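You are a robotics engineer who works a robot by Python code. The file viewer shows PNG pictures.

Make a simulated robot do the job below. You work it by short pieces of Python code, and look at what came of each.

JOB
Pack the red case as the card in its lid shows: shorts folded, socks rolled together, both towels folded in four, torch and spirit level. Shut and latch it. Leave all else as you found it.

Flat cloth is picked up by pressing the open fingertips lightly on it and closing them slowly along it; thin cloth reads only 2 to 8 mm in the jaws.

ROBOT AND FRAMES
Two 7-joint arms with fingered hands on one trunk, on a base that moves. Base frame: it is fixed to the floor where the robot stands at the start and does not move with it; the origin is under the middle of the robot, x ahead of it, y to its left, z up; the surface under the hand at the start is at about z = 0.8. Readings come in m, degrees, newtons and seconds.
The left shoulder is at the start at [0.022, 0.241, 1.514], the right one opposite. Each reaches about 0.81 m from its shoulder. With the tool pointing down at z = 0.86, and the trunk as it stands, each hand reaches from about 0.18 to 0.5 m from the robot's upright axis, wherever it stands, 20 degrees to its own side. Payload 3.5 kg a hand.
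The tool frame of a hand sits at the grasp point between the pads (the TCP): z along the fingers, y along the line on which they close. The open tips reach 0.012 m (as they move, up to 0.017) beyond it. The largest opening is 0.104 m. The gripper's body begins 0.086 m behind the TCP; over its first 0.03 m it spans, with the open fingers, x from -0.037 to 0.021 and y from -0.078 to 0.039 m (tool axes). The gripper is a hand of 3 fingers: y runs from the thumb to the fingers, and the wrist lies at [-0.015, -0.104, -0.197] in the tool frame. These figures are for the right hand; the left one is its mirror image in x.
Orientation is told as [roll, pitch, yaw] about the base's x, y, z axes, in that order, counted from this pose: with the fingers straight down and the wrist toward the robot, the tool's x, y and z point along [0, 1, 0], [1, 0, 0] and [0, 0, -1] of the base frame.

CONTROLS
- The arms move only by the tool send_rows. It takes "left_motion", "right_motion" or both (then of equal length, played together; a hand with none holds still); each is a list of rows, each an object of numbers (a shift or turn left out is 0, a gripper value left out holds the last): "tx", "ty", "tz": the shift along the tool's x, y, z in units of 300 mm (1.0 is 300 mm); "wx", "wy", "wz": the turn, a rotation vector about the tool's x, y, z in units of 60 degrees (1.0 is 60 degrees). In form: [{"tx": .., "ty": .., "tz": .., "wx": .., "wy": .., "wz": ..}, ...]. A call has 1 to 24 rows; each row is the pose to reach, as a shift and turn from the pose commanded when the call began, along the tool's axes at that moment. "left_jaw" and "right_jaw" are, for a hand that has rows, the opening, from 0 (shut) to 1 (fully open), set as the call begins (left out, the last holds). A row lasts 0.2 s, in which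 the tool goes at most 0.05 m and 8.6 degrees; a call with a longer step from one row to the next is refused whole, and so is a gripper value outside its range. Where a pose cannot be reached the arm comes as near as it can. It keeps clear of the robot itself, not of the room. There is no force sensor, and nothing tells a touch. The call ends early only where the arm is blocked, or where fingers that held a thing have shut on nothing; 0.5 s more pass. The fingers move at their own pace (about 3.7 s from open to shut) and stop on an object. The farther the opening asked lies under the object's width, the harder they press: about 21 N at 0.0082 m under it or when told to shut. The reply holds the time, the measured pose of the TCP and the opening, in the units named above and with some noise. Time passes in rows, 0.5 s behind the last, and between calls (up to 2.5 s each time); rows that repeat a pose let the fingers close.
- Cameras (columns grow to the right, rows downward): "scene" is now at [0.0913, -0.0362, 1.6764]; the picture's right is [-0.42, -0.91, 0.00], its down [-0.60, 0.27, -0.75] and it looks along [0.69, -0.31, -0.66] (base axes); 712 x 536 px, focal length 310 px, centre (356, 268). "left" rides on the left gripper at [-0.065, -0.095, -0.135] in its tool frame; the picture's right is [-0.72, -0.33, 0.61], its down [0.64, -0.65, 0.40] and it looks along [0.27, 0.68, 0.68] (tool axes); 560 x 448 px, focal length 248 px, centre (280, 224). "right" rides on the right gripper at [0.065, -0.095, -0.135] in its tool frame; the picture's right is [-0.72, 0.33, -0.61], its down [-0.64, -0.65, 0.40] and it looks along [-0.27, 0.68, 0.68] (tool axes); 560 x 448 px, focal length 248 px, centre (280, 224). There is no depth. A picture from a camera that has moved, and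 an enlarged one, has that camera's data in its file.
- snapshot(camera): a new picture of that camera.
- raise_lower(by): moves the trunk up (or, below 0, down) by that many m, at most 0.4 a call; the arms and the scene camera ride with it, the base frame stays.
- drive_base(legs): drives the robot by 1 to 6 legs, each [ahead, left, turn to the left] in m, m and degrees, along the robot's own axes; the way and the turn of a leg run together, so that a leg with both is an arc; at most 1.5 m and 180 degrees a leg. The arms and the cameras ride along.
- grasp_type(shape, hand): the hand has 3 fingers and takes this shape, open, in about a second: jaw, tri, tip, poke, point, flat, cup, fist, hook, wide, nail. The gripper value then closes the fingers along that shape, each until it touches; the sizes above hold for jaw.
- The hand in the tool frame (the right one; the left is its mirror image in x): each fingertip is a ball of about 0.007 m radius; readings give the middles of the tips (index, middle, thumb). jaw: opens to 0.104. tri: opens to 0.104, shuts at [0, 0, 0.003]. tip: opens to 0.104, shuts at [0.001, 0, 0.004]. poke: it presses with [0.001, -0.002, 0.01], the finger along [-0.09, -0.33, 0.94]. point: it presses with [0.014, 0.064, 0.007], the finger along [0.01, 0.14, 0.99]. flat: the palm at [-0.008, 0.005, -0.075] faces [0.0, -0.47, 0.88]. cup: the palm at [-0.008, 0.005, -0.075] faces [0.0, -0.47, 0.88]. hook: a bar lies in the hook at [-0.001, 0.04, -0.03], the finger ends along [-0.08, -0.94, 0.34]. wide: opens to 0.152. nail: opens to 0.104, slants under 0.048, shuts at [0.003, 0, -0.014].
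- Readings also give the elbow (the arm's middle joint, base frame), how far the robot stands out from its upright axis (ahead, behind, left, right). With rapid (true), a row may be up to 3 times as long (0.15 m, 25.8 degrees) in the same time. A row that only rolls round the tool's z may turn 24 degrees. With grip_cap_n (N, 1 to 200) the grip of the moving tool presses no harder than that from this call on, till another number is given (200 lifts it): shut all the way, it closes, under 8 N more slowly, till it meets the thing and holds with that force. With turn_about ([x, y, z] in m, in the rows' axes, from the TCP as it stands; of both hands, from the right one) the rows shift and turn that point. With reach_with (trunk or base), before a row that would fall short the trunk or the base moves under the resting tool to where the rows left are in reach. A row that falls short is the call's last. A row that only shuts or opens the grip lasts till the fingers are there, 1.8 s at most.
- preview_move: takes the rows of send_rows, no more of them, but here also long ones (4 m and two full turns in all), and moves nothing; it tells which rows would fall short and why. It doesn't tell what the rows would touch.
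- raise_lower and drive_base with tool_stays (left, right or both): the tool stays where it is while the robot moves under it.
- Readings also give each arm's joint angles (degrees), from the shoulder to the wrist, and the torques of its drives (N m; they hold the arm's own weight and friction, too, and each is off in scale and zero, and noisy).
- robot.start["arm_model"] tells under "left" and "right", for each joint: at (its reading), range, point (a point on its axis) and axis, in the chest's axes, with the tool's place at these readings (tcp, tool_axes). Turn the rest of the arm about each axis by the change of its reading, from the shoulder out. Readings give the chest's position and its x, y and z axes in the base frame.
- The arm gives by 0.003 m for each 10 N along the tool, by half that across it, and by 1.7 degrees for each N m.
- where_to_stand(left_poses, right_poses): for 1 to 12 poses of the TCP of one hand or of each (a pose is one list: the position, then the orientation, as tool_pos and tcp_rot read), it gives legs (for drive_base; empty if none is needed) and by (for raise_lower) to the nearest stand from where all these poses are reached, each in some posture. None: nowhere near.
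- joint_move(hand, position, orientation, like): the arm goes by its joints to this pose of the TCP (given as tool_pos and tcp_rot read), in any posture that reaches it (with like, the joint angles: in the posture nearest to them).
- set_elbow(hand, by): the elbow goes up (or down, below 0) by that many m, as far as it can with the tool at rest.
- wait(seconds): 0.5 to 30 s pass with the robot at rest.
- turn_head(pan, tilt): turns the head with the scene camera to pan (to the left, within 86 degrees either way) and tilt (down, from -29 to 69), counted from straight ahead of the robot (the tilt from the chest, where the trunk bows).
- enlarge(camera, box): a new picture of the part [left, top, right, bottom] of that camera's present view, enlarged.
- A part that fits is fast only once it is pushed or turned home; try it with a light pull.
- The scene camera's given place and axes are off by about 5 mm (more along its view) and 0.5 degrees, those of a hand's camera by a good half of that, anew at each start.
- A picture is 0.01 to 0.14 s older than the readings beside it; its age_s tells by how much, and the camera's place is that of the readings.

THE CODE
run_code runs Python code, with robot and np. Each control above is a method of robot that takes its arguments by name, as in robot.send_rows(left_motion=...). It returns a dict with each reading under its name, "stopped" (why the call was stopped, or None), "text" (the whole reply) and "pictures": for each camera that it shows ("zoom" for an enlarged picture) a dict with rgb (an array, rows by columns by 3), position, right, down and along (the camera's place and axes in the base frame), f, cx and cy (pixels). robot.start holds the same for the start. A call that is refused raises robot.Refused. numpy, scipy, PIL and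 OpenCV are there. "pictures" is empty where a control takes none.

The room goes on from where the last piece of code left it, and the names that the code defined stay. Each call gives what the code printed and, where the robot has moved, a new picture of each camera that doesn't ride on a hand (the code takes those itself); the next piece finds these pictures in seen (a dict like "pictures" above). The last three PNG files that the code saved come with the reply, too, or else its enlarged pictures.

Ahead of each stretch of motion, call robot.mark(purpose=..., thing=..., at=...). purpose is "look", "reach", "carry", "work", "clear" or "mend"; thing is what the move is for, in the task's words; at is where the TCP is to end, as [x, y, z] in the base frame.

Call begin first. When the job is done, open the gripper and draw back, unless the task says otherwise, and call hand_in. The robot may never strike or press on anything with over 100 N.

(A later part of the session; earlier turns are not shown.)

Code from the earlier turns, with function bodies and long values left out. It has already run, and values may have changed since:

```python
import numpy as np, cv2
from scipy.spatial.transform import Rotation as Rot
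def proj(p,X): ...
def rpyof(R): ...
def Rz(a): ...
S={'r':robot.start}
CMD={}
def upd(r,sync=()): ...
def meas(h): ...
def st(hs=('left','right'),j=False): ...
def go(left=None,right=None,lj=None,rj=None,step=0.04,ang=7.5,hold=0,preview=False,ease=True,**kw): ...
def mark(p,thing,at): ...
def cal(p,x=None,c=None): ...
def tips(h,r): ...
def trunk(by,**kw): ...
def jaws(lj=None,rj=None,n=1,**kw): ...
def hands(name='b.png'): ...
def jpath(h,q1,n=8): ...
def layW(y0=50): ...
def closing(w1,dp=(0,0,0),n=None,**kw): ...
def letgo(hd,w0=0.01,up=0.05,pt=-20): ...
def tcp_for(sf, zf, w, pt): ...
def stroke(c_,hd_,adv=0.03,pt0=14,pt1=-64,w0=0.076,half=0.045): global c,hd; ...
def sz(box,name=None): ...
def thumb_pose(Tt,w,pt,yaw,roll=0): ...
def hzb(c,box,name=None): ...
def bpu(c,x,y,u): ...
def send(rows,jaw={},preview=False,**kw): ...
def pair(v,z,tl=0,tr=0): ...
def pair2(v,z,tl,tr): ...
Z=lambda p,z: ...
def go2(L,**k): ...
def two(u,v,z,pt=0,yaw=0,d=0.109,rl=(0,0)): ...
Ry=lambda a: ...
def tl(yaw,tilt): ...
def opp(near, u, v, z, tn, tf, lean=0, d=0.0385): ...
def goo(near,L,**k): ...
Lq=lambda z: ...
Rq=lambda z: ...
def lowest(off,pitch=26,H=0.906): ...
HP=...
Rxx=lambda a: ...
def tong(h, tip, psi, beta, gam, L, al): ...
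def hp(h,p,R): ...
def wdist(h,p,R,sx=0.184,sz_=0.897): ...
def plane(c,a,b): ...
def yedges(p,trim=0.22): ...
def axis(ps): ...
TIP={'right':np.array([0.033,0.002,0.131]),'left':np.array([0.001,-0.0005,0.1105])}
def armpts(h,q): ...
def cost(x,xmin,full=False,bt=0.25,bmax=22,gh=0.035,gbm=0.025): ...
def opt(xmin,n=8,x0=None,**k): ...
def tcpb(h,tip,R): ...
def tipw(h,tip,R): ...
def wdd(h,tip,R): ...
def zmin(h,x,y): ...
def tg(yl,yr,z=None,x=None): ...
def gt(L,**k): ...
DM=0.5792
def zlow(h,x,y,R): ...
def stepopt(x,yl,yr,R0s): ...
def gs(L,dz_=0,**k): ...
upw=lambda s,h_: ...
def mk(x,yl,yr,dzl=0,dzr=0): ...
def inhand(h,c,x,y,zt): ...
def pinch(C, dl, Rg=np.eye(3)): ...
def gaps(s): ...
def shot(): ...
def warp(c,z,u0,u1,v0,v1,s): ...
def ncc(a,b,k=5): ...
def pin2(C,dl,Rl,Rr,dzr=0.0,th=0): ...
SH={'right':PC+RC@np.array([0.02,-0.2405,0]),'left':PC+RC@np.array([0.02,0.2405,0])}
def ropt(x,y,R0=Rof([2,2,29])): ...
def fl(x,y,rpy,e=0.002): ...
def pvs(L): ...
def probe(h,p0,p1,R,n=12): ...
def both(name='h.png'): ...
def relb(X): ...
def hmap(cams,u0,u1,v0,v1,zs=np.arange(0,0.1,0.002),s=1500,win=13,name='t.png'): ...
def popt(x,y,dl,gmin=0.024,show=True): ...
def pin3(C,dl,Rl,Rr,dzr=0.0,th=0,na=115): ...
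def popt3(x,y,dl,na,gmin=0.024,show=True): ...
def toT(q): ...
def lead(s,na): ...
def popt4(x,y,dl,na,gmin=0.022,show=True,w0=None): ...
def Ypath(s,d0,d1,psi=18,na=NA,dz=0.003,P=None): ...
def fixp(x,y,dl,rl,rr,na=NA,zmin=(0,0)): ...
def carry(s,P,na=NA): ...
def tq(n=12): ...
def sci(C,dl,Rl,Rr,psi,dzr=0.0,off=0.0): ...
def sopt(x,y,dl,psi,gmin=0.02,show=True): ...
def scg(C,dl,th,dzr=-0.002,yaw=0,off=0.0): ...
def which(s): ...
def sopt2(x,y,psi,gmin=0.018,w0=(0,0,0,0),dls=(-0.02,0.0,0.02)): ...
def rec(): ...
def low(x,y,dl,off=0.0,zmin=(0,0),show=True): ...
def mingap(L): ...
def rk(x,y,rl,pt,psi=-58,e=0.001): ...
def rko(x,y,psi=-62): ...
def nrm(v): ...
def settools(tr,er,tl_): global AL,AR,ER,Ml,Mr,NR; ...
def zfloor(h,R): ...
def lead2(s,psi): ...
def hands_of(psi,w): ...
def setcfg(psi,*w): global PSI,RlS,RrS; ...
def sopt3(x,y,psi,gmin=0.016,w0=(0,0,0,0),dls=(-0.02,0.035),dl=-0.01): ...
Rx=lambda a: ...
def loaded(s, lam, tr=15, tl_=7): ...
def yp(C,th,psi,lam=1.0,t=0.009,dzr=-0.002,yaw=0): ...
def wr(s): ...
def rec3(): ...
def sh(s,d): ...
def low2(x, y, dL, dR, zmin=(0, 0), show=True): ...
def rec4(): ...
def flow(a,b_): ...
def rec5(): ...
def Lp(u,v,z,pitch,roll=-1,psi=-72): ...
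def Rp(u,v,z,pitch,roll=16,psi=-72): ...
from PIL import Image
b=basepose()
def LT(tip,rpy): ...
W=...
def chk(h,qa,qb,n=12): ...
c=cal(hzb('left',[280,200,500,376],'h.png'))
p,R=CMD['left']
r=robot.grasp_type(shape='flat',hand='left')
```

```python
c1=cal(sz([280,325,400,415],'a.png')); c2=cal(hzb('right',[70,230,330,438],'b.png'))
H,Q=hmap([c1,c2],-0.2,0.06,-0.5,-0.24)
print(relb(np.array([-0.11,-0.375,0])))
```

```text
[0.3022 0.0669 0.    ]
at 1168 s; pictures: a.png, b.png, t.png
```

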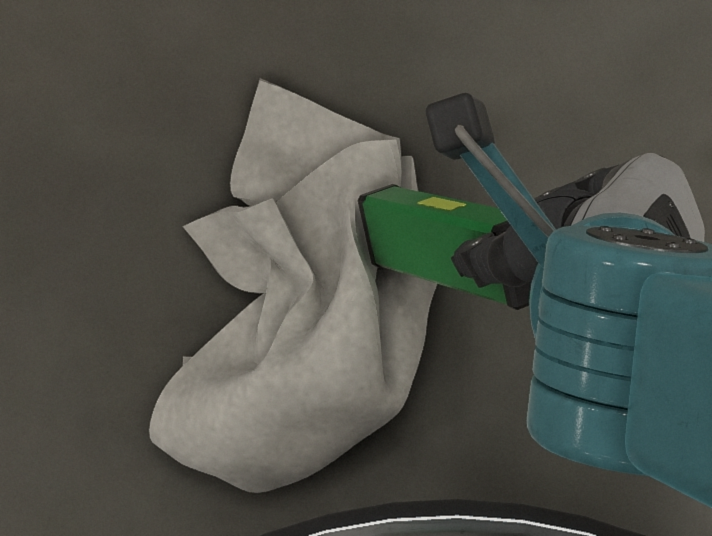

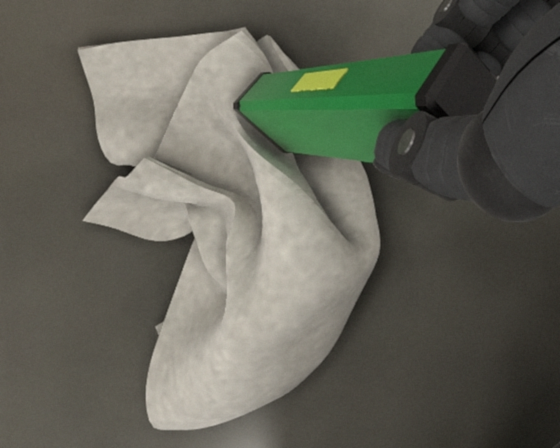

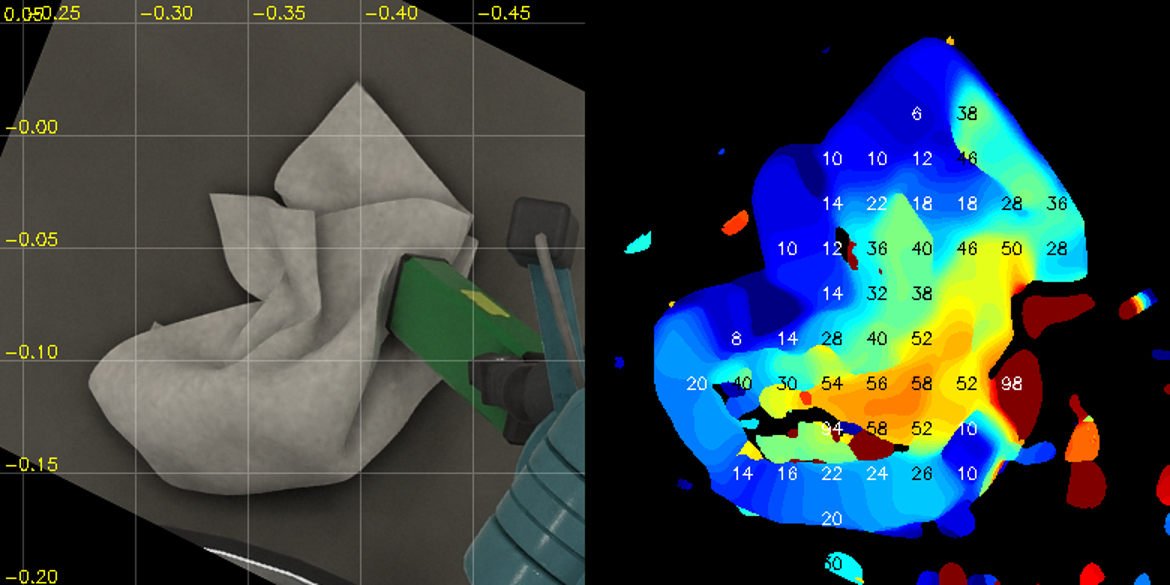

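```python
print(SH,DM,HP)
MID=np.array([0.0108,0.1011,-0.015]); IDX=np.array([-0.0108,0.0931,-0.0196]); WL=np.array([0.015,-0.104,-0.197])
TORCH_TIP=TIP['left'].copy(); TIP['left']=MID.copy()
aL=nrm(MID-WL); nL=nrm(np.array([0,-0.664,0.748])-aL*(aL@[0,-0.664,0.748])); FL=np.c_[np.cross(nL,aL),nL,aL]
def frame(a,az):
    a=nrm(a); d=np.array([np.cos(np.radians(az)),np.sin(np.radians(az)),0]); n=nrm(d-a*(a@d)); return np.c_[np.cross(n,a),n,a]
def Fp(x,y,z,az,tilt=0):
    # middle fingertip centre at base-rel (x,y,z), palm facing azimuth az; tilt>0 leans the fingertips toward the palm's side
    a=np.array([x,y,max(z,0.05)])-SH['left']; F=frame(a,az); F=F@Rot.from_euler('x',-tilt,degrees=True).as_matrix(); R=F@FL.T
    return np.array([x,y,max(z,zlow('left',x,y,R))]),R
def Lv(x,y,z,az,slant,side=None):
    # level tip centre at (x,y,z); its thumb-side wide face looks to azimuth az, slanted up by slant; side = sideways lean
    d=np.array([np.cos(np.radians(az)),np.sin(np.radians(az)),0]); e=np.cross([0,0,1],d); best=None
    for sd in ([side] if side is not None else np.arange(-30,31,2.)):
        a=nrm(d*np.tan(np.radians(slant))+e*np.tan(np.radians(sd))-[0,0,1]); n=nrm(-d+a*(a@d)); R=np.c_[np.cross(n,a),n,a]@Mr.T
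        zz=zlow('right',x,y,R)
        if best is None or zz<best[0]: best=(zz,R,sd)
    return np.array([x,y,max(z,best[0],zfloor('right',best[1]))]),best[1]
for y in (0.04,0.07,0.09,0.11):
    for sl in (12,22,32):
        p,R=Lv(0.29,y,0,100,sl); M=R@Mr; edge=p-M[:,1]*0.0105
        for s_ in np.arange(0,0.08,0.002):
            cpt=edge-M[:,2]*s_-M[:,1]*0.012; f,Rf=Fp(cpt[0],cpt[1],0,-80)
            if f[2]<=cpt[2]: break
        print(y,sl,'edge',edge,'finger',cpt,'up face',s_)
```

```text
{'right': array([ 0.188 , -0.2405,  0.898 ]), 'left': array([0.188 , 0.2405, 0.898 ])} 0.5792 [[ 0.006  0.018  0.003  0.008]
 [-0.011  0.018  0.004  0.008]
 [ 0.008  0.042 -0.04   0.012]
 [-0.014  0.042 -0.04   0.012]
 [ 0.008  0.032 -0.08   0.015]
 [-0.014  0.032 -0.08   0.015]
 [ 0.    -0.02   0.002  0.008]
 [ 0.    -0.045 -0.03   0.012]
 [ 0.    -0.045 -0.07   0.018]
 [-0.005  0.    -0.1    0.03 ]
 [-0.008 -0.045 -0.125  0.037]
 [-0.015 -0.104 -0.197  0.058]
 [ 0.065 -0.095 -0.135  0.022]]
0.04 12 edge [0.2878 0.0501 0.0446] finger [0.2822 0.056  0.0701] up face 0.024
0.04 22 edge [0.2876 0.0495 0.0265] finger [0.2804 0.0415 0.0748] up face 0.048
0.04 32 edge [0.2873 0.0486 0.0265] finger [0.2797 0.0291 0.0777] up face 0.054
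0.07 12 edge [0.2878 0.08   0.0614] finger [0.2852 0.0915 0.0638] up face 0.0
0.07 22 edge [0.2875 0.0795 0.0392] finger [0.2816 0.0808 0.0653] up face 0.024
0.07 32 edge [0.2873 0.0786 0.0356] finger [0.2817 0.0722 0.0667] up face 0.03
0.09 12 edge [0.2878 0.1    0.0739] finger [0.2852 0.1115 0.0763] up face 0.0
0.09 22 edge [0.2875 0.0995 0.0487] finger [0.2834 0.1064 0.0621] up face 0.01
0.09 32 edge [0.2873 0.0986 0.0426] finger [0.2829 0.0998 0.0621] up face 0.016
0.11 12 edge [0.2878 0.12   0.0876] finger [0.2852 0.1315 0.09  ] up face 0.0
0.11 22 edge [0.2875 0.1195 0.0592] finger [0.2847 0.1303 0.0635] up face 0.0
0.11 32 edge [0.2873 0.1186 0.0505] finger [0.2841 0.1274 0.0583] up face 0.002
at 1168 s; pictures: none, as the robot has not moved
```

```python
def stt(l,r_): return (l[0],l[1],r_[0],r_[1])
def cur():
    out=[]
    for h in ('left','right'):
        p,R=CMD[h]; out+=[relb(p+R@TIP[h]),Rz(-b[2])@R]
    return tuple(out)
s0=cur(); print(s0[0],s0[2])
Lw=[(np.array([0.45,0.42,0.42]),Rot.from_matrix(np.stack([s0[1],Fp(0.3,0.25,0.2,-65)[1]])).mean([2,1]).as_matrix()),Fp(0.3,0.27,0.22,-65),Fp(0.26,0.19,0.11,-65)]
Rw=[(s0[2]+[0.005,-0.02,0.035],s0[3]),Lv(0.335,-0.015,0.055,115,30),Lv(0.333,-0.012,0.0,115,30)]
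L=[stt(a,c) for a,c in zip(Lw,Rw)]
for s in L: print(s[0],s[2],np.round(rpyof(s[1])),np.round(rpyof(s[3])))
print(gs(L,preview=True))
```

```text
[0.4632 0.5646 0.6398] [0.3575 0.0401 0.0305]
[0.45 0.42 0.42] [0.3625 0.0201 0.0655] [-13.  -8.  38.] [ 13.  32. -62.]
[0.3  0.27 0.22] [ 0.335 -0.015  0.055] [-13.  49. 105.] [ 18.  34. -44.]
[0.26 0.19 0.11] [ 0.333  -0.012   0.0173] [ -4.  54. 112.] [ 18.  34. -44.]
every row is in reach
at 1168 s; pictures: scene
```

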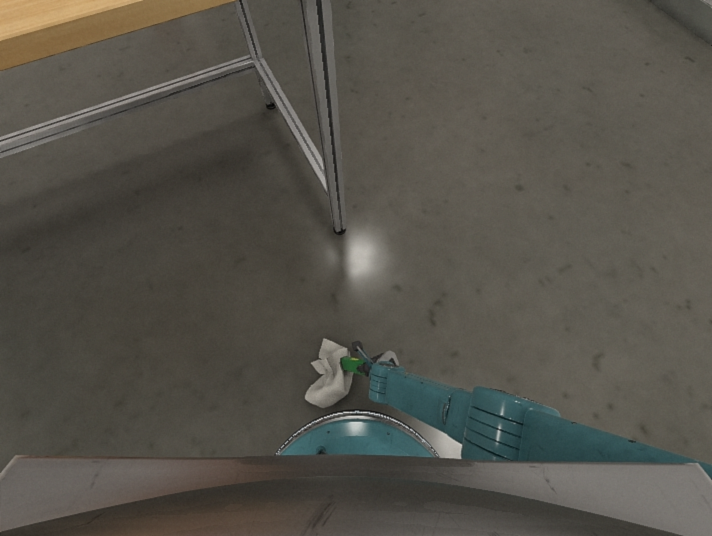

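```python
mark('mend','white towel',tipw('left',*Lw[-1])[0])
r=gs(L); st(j=True); hands('h.png')
```

```text
left T [-0.0858 -0.3185  0.1841] rpy [-4.5 53.8 84. ] err mm [ 0.4 -0.4  0.8] w 0.0
   q [5.0, 9.7, -24.8, 65.4, 16.2, -26.7, 127.0] tq [-1.13, -0.02, 0.05, 2.68, -0.06, 0.31, -0.05] elbow [-0.1961 -0.0891  0.614 ]
right T [-0.1521 -0.5211  0.1264] rpy [ 17.7  34.1 -71.7] err mm [-0.5 -0.1  0.3] w 0.0132
   q [35.8, 2.1, -77.0, 23.7, -12.0, -13.9, 143.9] tq [4.06, -3.84, 0.31, 2.44, -0.04, 0.1, 0.03] elbow [-0.301  -0.6004  0.601 ]
t 1174.7 base [ -0.4093  -0.2964 -27.2   ] chest z 0.909
at 1175 s; pictures: scene, h.png
```

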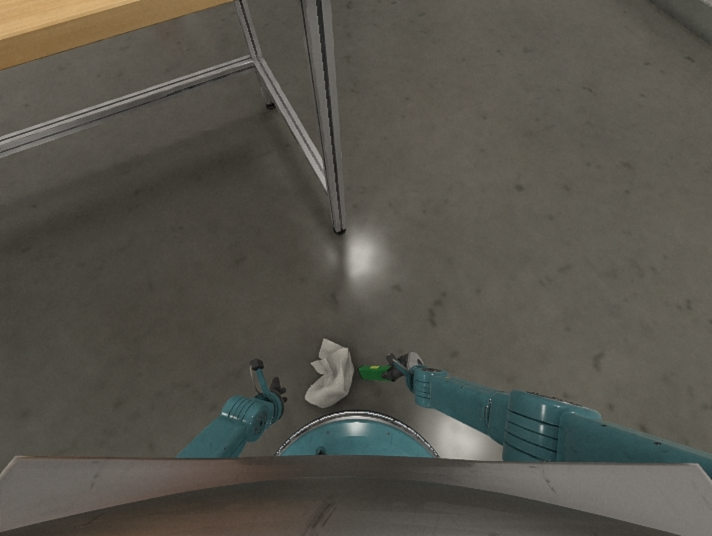

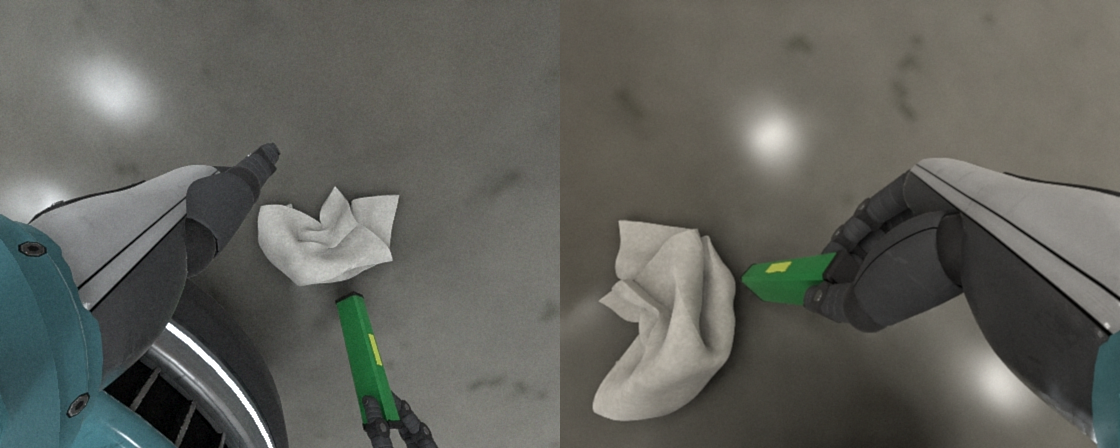

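```python
c1=cal(sz([280,325,400,415],'a.png')); c2=cal(hzb('right',[0,210,280,434],'b.png')); c3=cal(hzb('left',[240,170,420,314],'a.png'))
H,Q=hmap([c1,c2,c3],-0.2,0.06,-0.5,-0.24)
```

```text
at 1175 s; pictures: b.png, a.png, t.png
```

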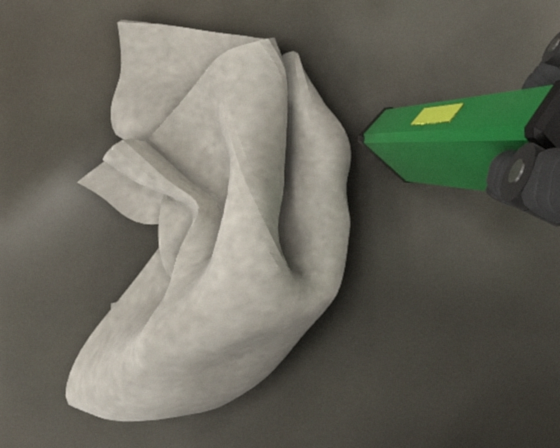

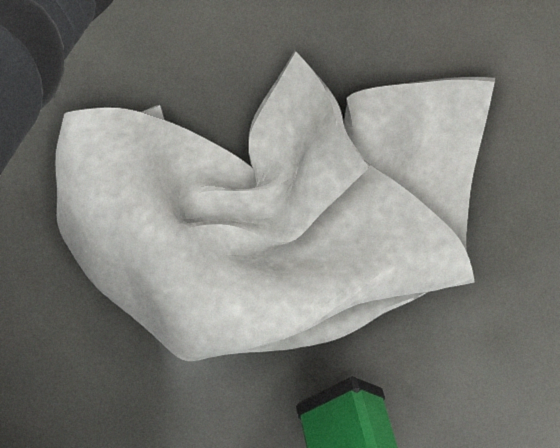

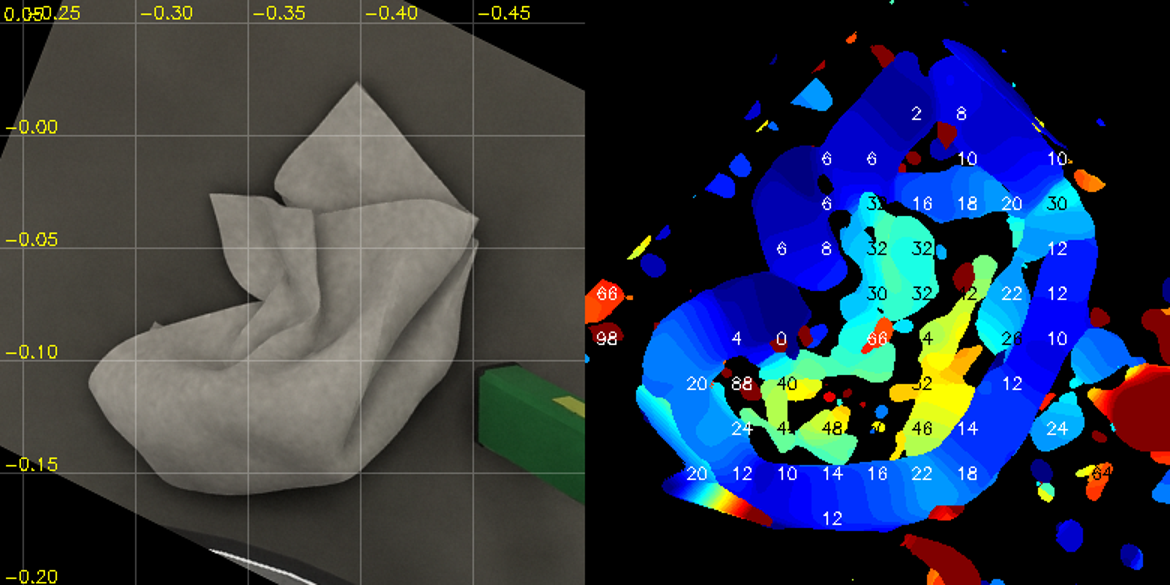

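```python
def line(s,off=0,az=115,o=(0.333,-0.012)):
    d=np.array([np.cos(np.radians(az)),np.sin(np.radians(az))]); e=np.array([d[1],-d[0]]); return np.array(o)+d*s+e*off
def SS(sl,sr,zl=0,zr=0,slant=30,off=-0.004,az=115,o=(0.333,-0.012),tilt=0):
    return stt(Fp(*line(sl,off,az,o),zl,az-180,tilt),Lv(*line(sr,0,az,o),zr,az,slant))
L=[SS(0.19,0.02,zl=0.06),SS(0.175,0.045),SS(0.17,0.07)]
for s in L: print(s[0],s[2])
print(gs(L,preview=True))
r=gs(L,step=0.02); st()
def look(n='h.png'):
    a=hzb('right',[60,170,340,394]); c=hzb('left',[170,130,420,330]); Image.fromarray(np.hstack([a['rgb'],c['rgb']])).save(n); return cal(a),cal(c)
c2,c3=look()
```

```text
[0.2491 0.1585 0.06  ] [0.3245 0.0061 0.0191]
[0.2554 0.1449 0.0526] [0.314  0.0288 0.0224]
[0.2575 0.1404 0.0533] [0.3034 0.0514 0.0267]
every row is in reach
left T [-0.108  -0.3588  0.13  ] rpy [-1.  56.6 86.8] err mm [ 0.8 -0.8  0.6] w 0.0
right T [-0.1452 -0.4513  0.1368] rpy [ 16.1  35.3 -72.7] err mm [-0.2  0.4  0.5] w 0.0132
t 1177.0 base [ -0.4093  -0.2964 -27.2   ] chest z 0.909
at 1177 s; pictures: scene, h.png
```

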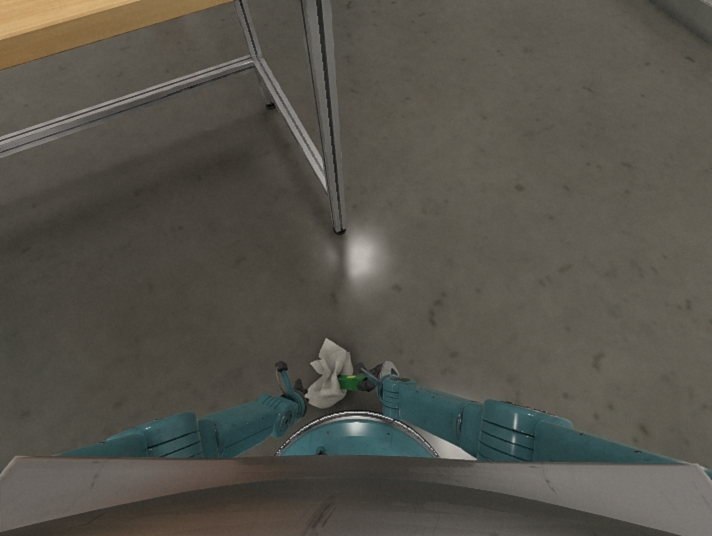

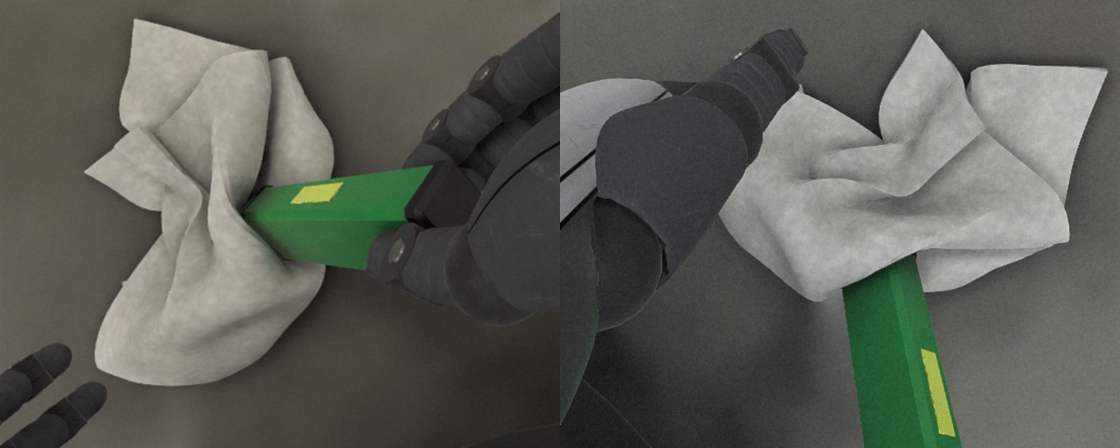

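```python
c1=cal(sz([280,335,390,418],'a.png'))
H,Q=hmap([c1,c2,c3],-0.19,0.01,-0.47,-0.25,s=2000,win=11)
print(toT(cur()[0]),toT(cur()[2]))
```

```text
[-0.1161 -0.2892  0.0533] [-0.1159 -0.3893  0.0267]
at 1177 s; pictures: a.png, t.png
```

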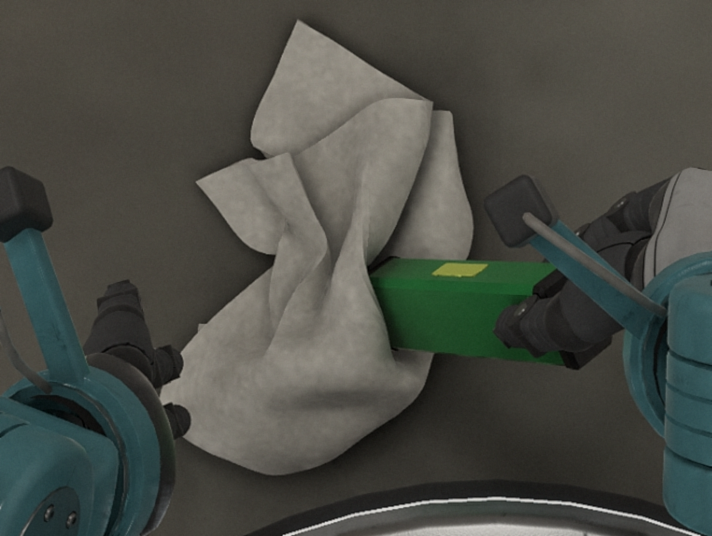

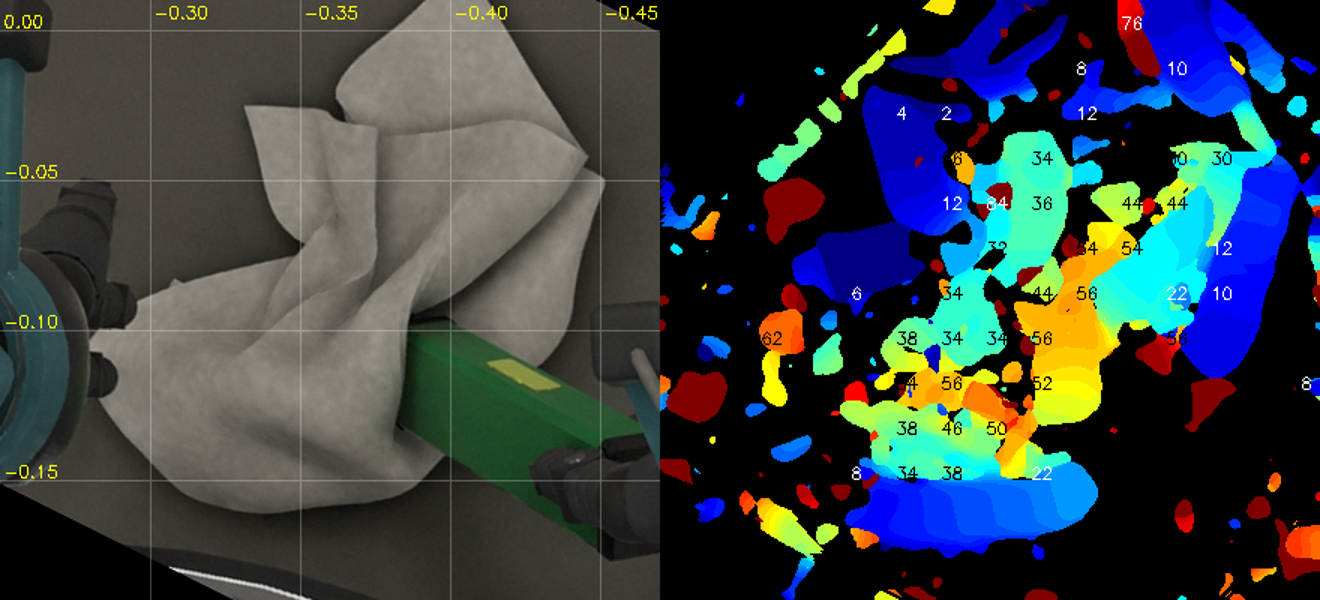

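```python
def meas3():
    c2,c3=look(); c1=cal(sz([270,335,380,418],'a.png')); s=cur(); m=toT(s[2])
    H,Q=hmap([c1,c2,c3],m[0]-0.07,m[0]+0.09,m[1]-0.06,m[1]+0.13,s=2200,win=11); print(toT(s[0]),m); return c1,c2,c3
L=[SS(0.17,0.085),SS(0.168,0.10)]
print(L[-1][0],L[-1][2])
r=gs(L,step=0.015); st(); cs=meas3()
```

```text
[0.2584 0.1386 0.0536] [0.2907 0.0786 0.0336]
left T [-0.1081 -0.3596  0.1298] rpy [-1.  56.6 86.8] err mm [ 0.8  0.2 -0.1] w 0.0
right T [-0.144  -0.422   0.1439] rpy [ 16.   35.2 -72.7] err mm [-0.1 -0.3  0.8] w 0.0132
t 1178.0 base [ -0.4093  -0.2964 -27.2   ] chest z 0.909
[-0.1162 -0.2912  0.0536] [-0.1148 -0.3593  0.0336]
at 1178 s; pictures: scene, h.png, a.png, t.png
```

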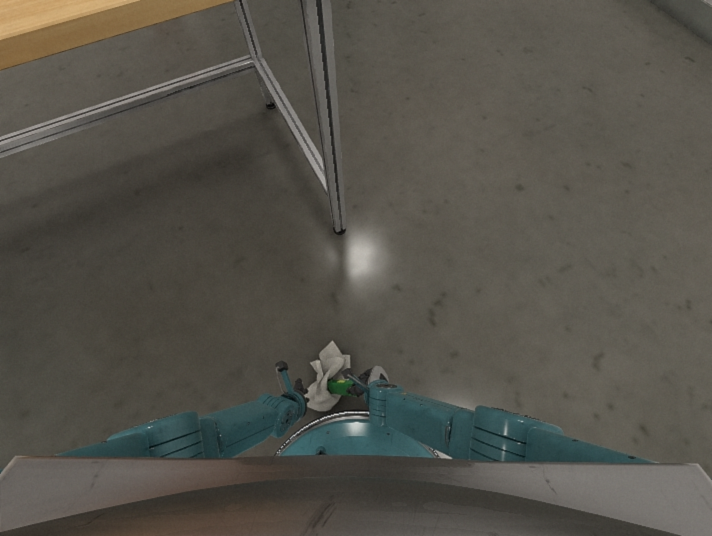

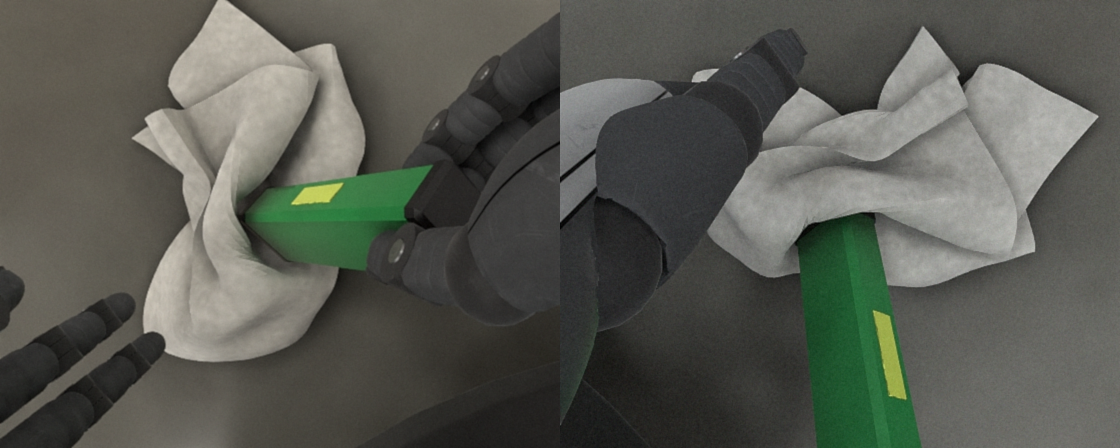

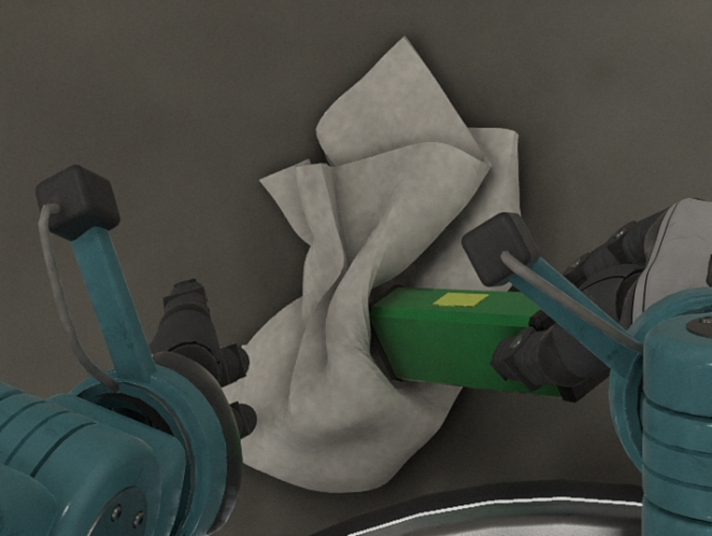

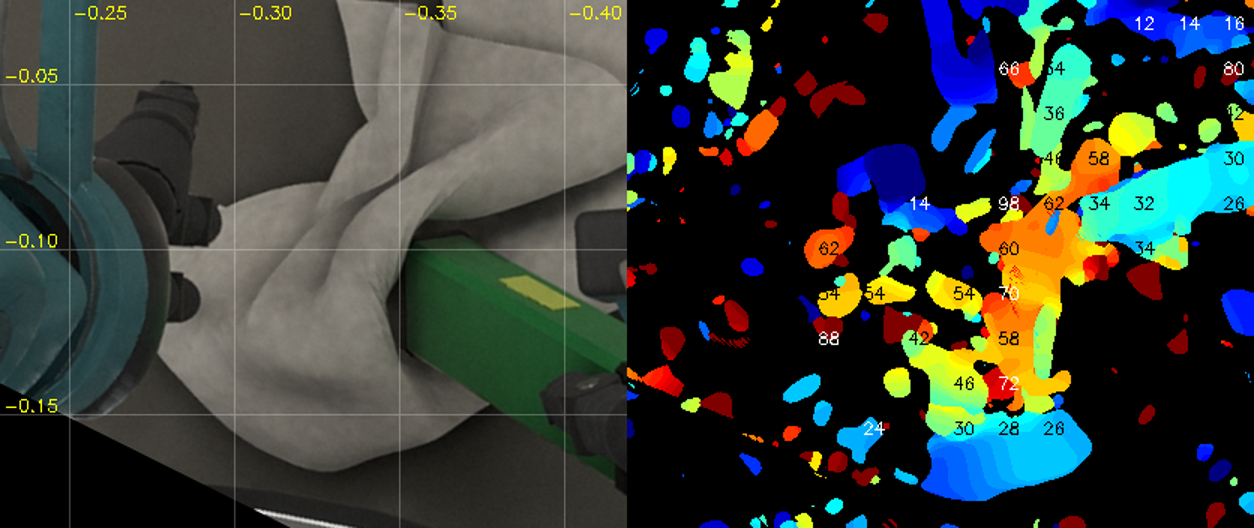

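```python
L=[SS(0.158,0.106),SS(0.148,0.112)]
print(L[-1][0],L[-1][2])
r=gs(L,step=0.008); st(); cs=meas3()
```

```text
[0.2668 0.1204 0.0567] [0.2857 0.0895 0.0368]
!! None [('right hand out of reach, approached as far as the arm can', "row 3 (row 3: the arm would meet the robot's body; short by 0.003 m and 0.0 degrees)")]
left T [-0.1091 -0.3783  0.1347] rpy [-0.9 57.7 86.9] err mm [0. 0. 0.] w 0.0
right T [-0.1437 -0.4134  0.1459] rpy [ 16.   35.2 -72.7] err mm [0. 0. 0.] w 0.0132
t 1179.1 base [ -0.4093  -0.2964 -27.2   ] chest z 0.9089
[-0.1165 -0.3113  0.0572] [-0.114  -0.3509  0.0366]
at 1179 s; pictures: scene, h.png, a.png, t.png
```

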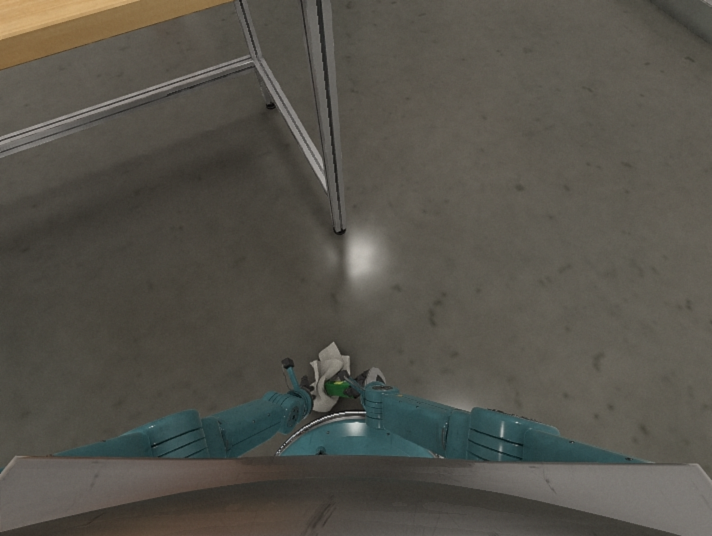

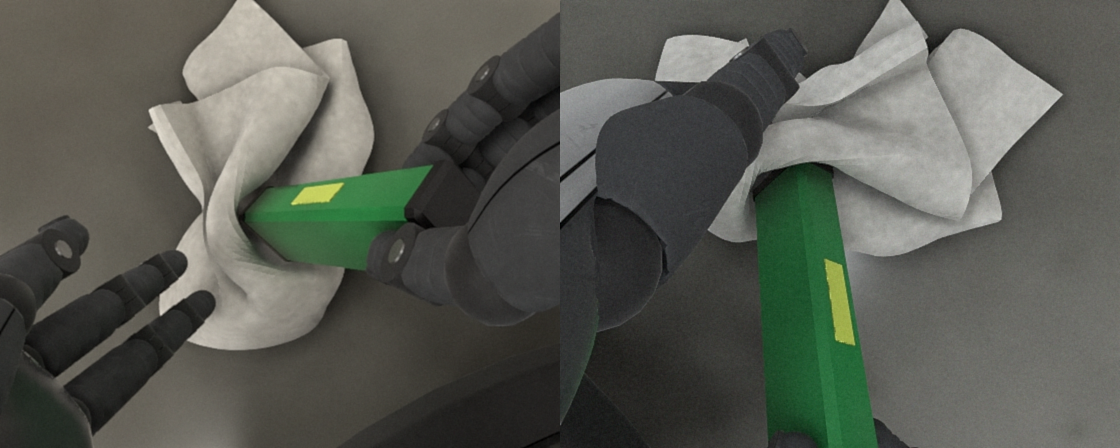

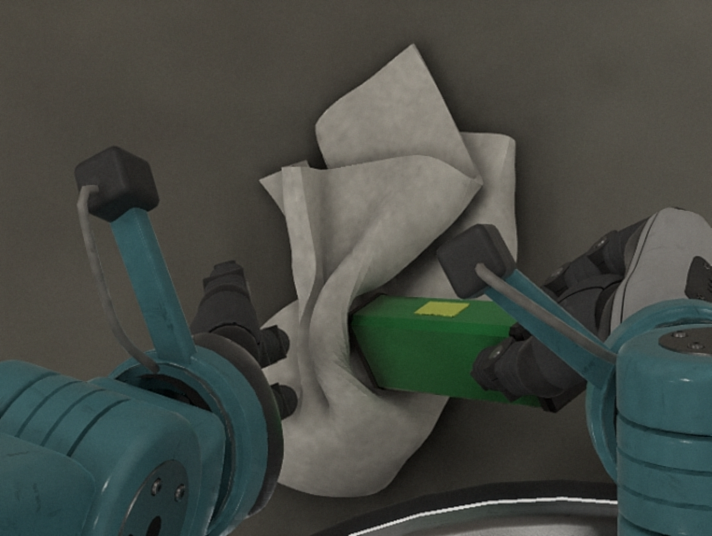

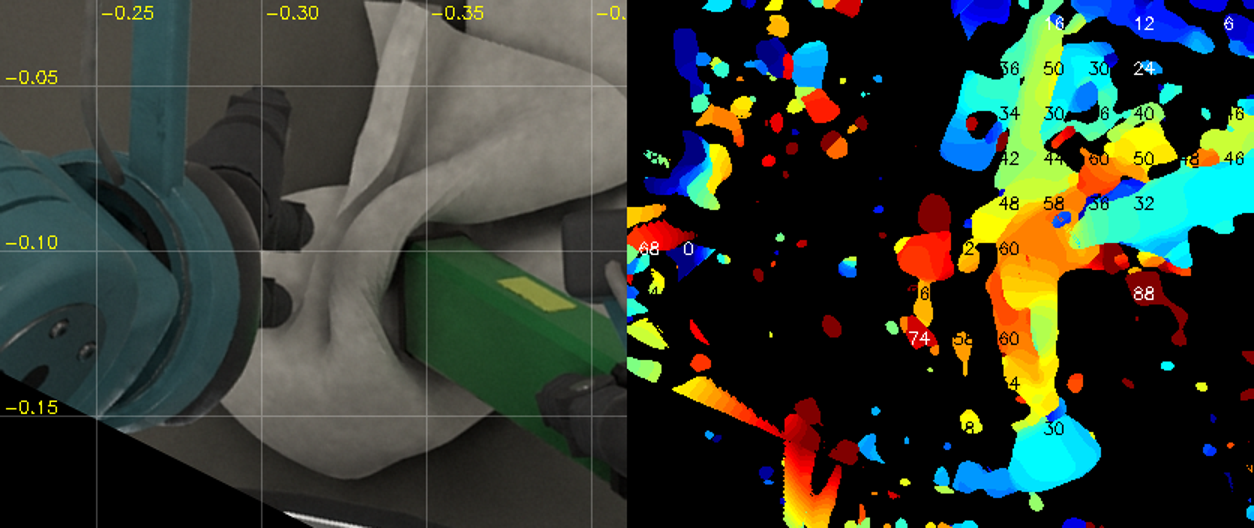

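```python
def gl(P,**k): return go(left=[tipw('left',p,R) for p,R in P],**k)
def gr(P,**k): return go(right=[tipw('right',p,R) for p,R in P],**k)
P=[Fp(*line(s,-0.003),0,-65) for s in (0.141,0.133)]; print(P[-1][0])
r=gl(P,step=0.006); st(j=True)
def look2(n='h.png'):
    a=hzb('right',[120,230,240,326]); c=hzb('left',[230,155,350,251]); d=sz([300,365,356,407],'a.png'); Image.fromarray(np.hstack([a['rgb'],c['rgb']])).save(n); return cal(d),cal(a),cal(c)
cs=look2()
```

```text
[0.2741 0.1073 0.0594]
left T [-0.1099 -0.3916  0.1386] rpy [-1.1 59.  86.8] err mm [-0.7  0.1  0.2] w 0.0
   q [30.1, 0.3, -69.0, 21.4, 54.5, 0.0, 129.6] tq [1.85, -2.63, 0.18, 1.33, -0.02, 0.23, -0.08] elbow [-0.1237 -0.198   0.598 ]
right T [-0.1436 -0.4134  0.146 ] rpy [ 16.   35.3 -72.7] err mm [0.1 0.1 0.1] w 0.0132
   q [32.2, -7.5, -76.7, 25.2, -16.2, -25.1, 146.4] tq [2.43, -7.57, -0.35, 3.48, -0.01, 0.2, 0.0] elbow [-0.295  -0.5465  0.606 ]
t 1180.0 base [ -0.4093  -0.2964 -27.2   ] chest z 0.9089
at 1180 s; pictures: scene, a.png, h.png
```

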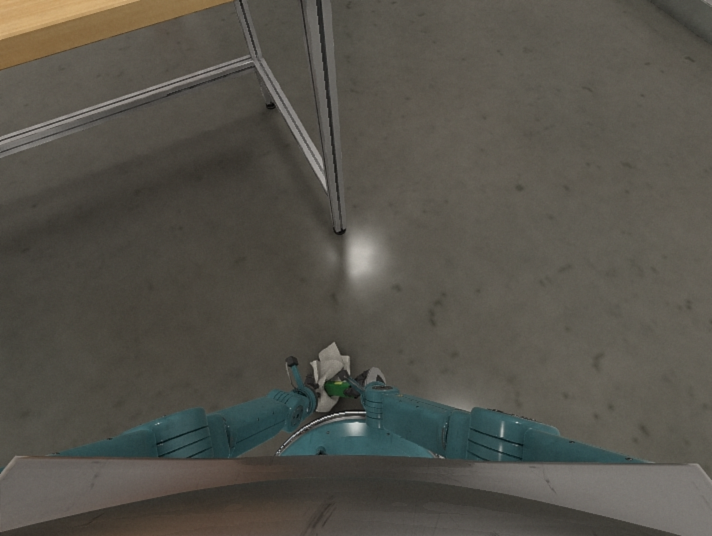

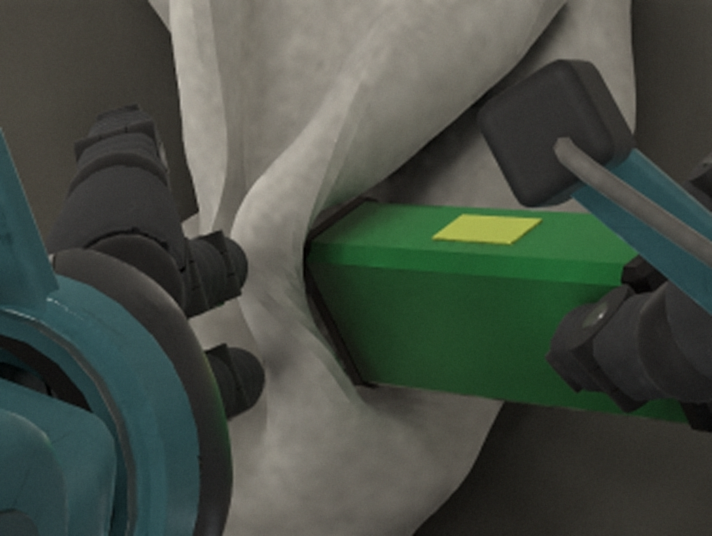

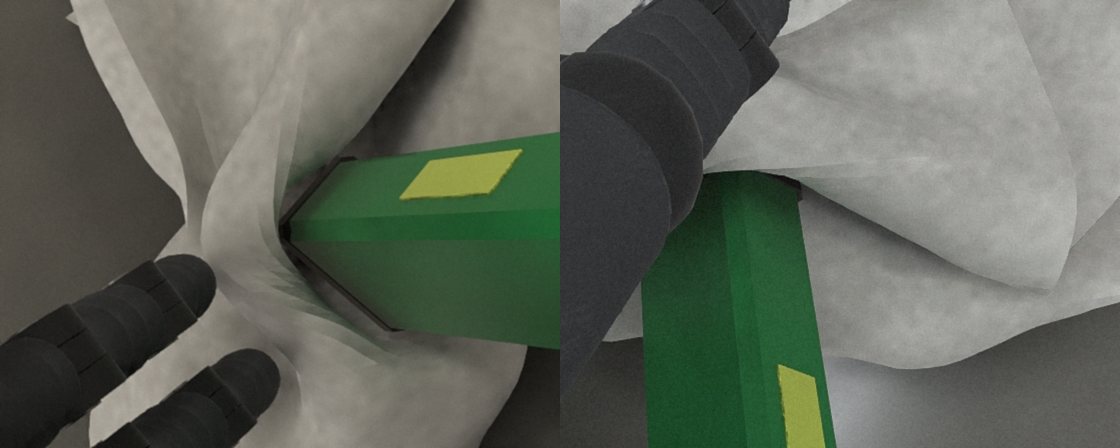

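```python
H,Q=hmap([cs[0],cs[1]],-0.16,-0.06,-0.39,-0.29,s=4000,win=19,zs=np.arange(0.02,0.09,0.001))
print(tips('left',S['r']))
```

```text
[[-0.0946 -0.3262  0.0692]
 [-0.1176 -0.3191  0.057 ]
 [-0.0669 -0.3234  0.1143]]
at 1180 s; pictures: t.png
```

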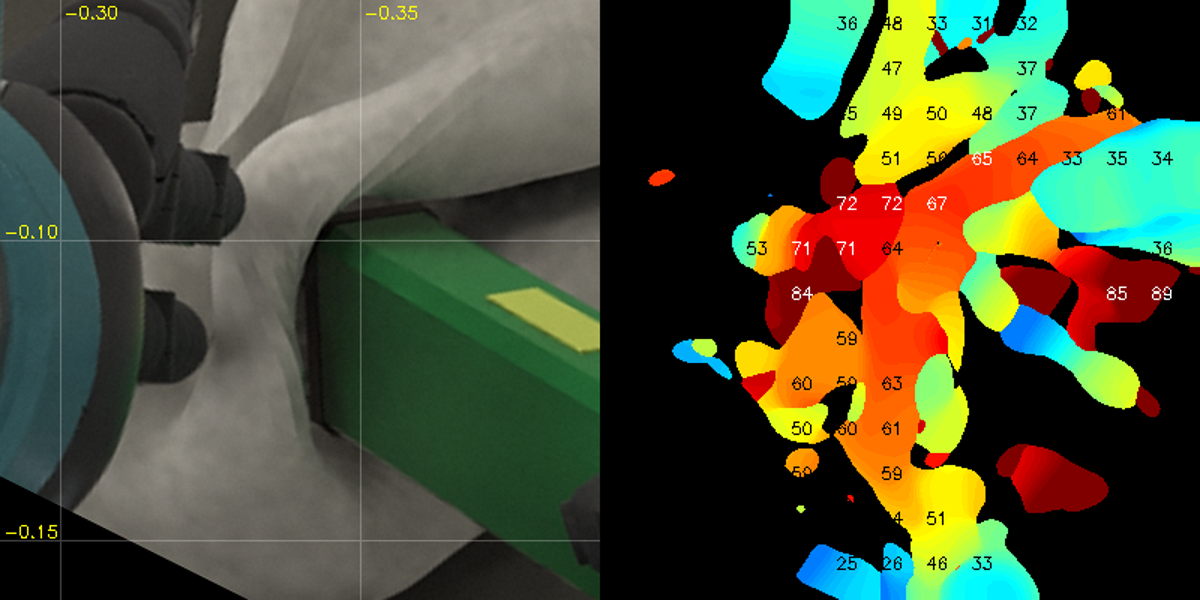

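```python
print(S['r']['left_fingertips'], MID, IDX)
print(S['r']['text'])
```

```text
[[-0.012, 0.0935, -0.0207], [0.0114, 0.107, -0.0198], [-0.04, 0.0571, -0.0471]] [ 0.0108  0.1011 -0.015 ] [-0.0108  0.0931 -0.0196]
t: 1180.0
left_tool_pos: [-0.0282, -0.4057, 0.1386]
left_tcp_rot: [-1.1, 59.0, 98.5]
left_width: 0.0
left_shape: flat
left_fingertips: [[-0.012, 0.0935, -0.0207], [0.0114, 0.107, -0.0198], [-0.04, 0.0571, -0.0471]]
left_joint angles: [30.1, 0.3, -69.0, 21.4, 54.5, 0.0, 129.6]
left_joint torques: [1.85, -2.63, 0.18, 1.33, -0.02, 0.23, -0.08]
left_elbow: [-0.081, -0.219, 0.598]
right_tool_pos: [-0.0568, -0.4339, 0.146]
right_tcp_rot: [16.0, 35.3, -61.0]
right_width: 0.0132
right_shape: jaw
right_fingertips: [[0.0051, 0.0134, 0.0034], [-0.0111, 0.0124, 0.0053], [0.0016, -0.0182, 0.0035]]
right_joint angles: [32.2, -7.5, -76.7, 25.2, -16.2, -25.1, 146.4]
right_joint torques: [2.43, -7.57, -0.35, 3.48, -0.01, 0.2, 0.0]
right_elbow: [-0.178, -0.595, 0.606]
left joints allow a turn about the tool's z of: [0.0, 0.0]
trunk travel left (down, up): [-0.003, 0.751]
robot x, y, heading: [-0.3407, -0.3732, -15.5]
stands out: [0.36, 0.24, 0.3, 0.3]
chest position: [-0.1759, -0.416, 0.9089]
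chest axes: [[0.8513, -0.2344, -0.4694], [0.2655, 0.9641, 0.0], [0.4525, -0.1246, 0.883]]
head pan, tilt: [0.0, 68.7]
at 1180 s; pictures: none, as the robot has not moved
```

```python
MID=np.array([0.0114,0.107,-0.0198]); TIP['left']=MID.copy()
aL=nrm(MID-WL); nL=nrm(np.array([0,-0.664,0.748])-aL*(aL@[0,-0.664,0.748])); FL=np.c_[np.cross(nL,aL),nL,aL]
trunk(-0.01)
dzs=S['r']['chest position'][2]-0.9089; print(dzs)
for h in SH: SH[h][2]=0.898+dzs
s=cur(); print(s[0],s[2])
P=[Fp(*line(s_,-0.001),0,-65) for s_ in (0.134,0.128)]; print(P[-1][0])
r=gl(P,step=0.006); st(); print(tips('left',S['r']))
cs=look2()
```

```text
left T [-0.1096 -0.3919  0.1355] rpy [-1.  59.  86.9] err mm [0. 0. 0.] w 0.0
right T [-0.1436 -0.4134  0.143 ] rpy [ 16.   35.2 -72.7] err mm [0. 0. 0.] w 0.0132
t 1180.8 base [ -0.4093  -0.2964 -27.2   ] chest z 0.9061
[('right hand out of reach, approached as far as the arm can', 'row 1')]
-0.0028000000000000247
[0.2702 0.1129 0.0539] [0.2877 0.0866 0.0337]
[0.278  0.1036 0.0563]
left T [-0.107  -0.4004  0.1399] rpy [-2.  60.7 85.6] err mm [ 0.4  0.7 -0.3] w 0.0
right T [-0.1436 -0.4134  0.1431] rpy [ 16.   35.1 -72.8] err mm [0.  0.  0.1] w 0.0134
t 1182.0 base [ -0.4093  -0.2964 -27.2   ] chest z 0.9061
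[[-0.0909 -0.3373  0.0687]
 [-0.1126 -0.3307  0.0557]
 [-0.0634 -0.3334  0.1138]]
at 1182 s; pictures: scene, a.png, h.png
```

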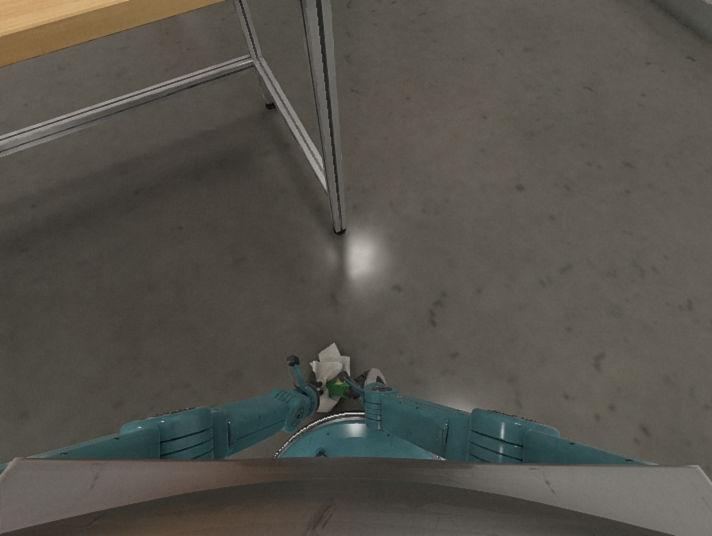

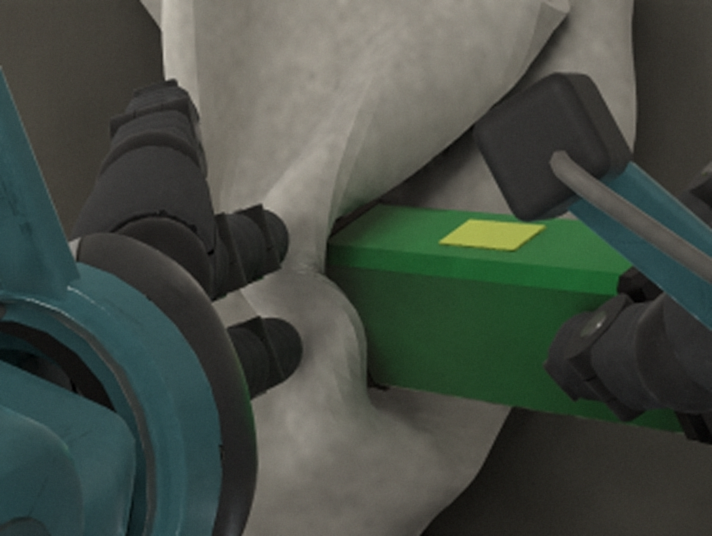

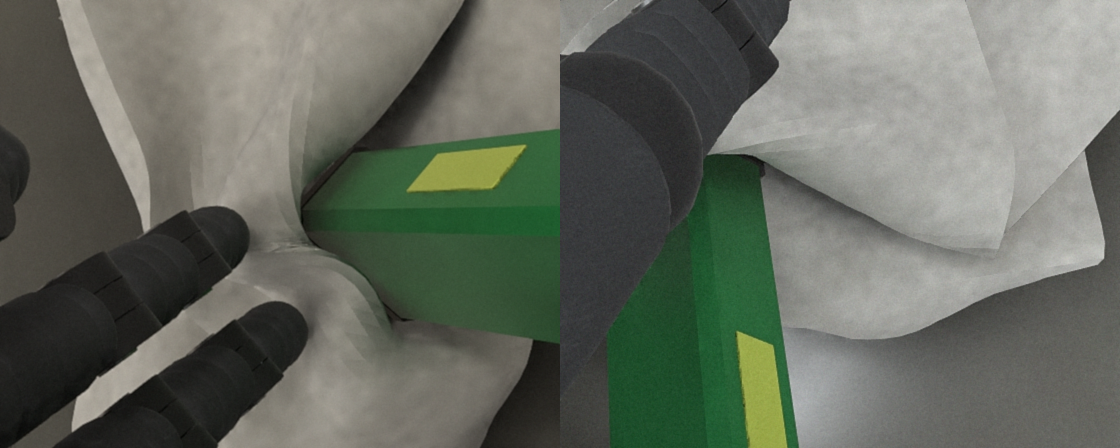

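```python
def rd():
    r=S['r']; print(r['t'],'L',r['left_joint torques'][3:],'R',r['right_joint torques'][3:],'mid',r['left_fingertips'][1],'w',r['right_width'])
rd()
P=[Fp(*line(s_,-0.001),0,-65) for s_ in (0.119,)]; print(P[-1][0])
r=gl(P,step=0.004); st(); print(tips('left',S['r'])); rd()
cs=look2()
```

```text
1182.0 L [1.78, 0.05, 0.56, -0.05] R [4.12, -0.04, 0.37, 0.0] mid [0.0102, 0.1072, -0.0194] w 0.0134
[0.2818 0.0954 0.0581]
left T [-0.1071 -0.4087  0.1424] rpy [-2.4 61.3 85.4] err mm [ 0.7  0.6 -0.3] w 0.0
right T [-0.1435 -0.4135  0.1431] rpy [ 15.9  35.1 -72.8] err mm [ 0.1 -0.1  0.1] w 0.0134
t 1183.0 base [ -0.4093  -0.2964 -27.2   ] chest z 0.9061
[[-0.0925 -0.3477  0.0706]
 [-0.1145 -0.3398  0.0585]
 [-0.0636 -0.3418  0.1157]]
1183.0 L [2.24, -0.11, 0.47, -0.12] R [4.54, -0.04, 0.4, 0.01] mid [0.0121, 0.1063, -0.0199] w 0.0134
at 1183 s; pictures: scene, a.png, h.png
```

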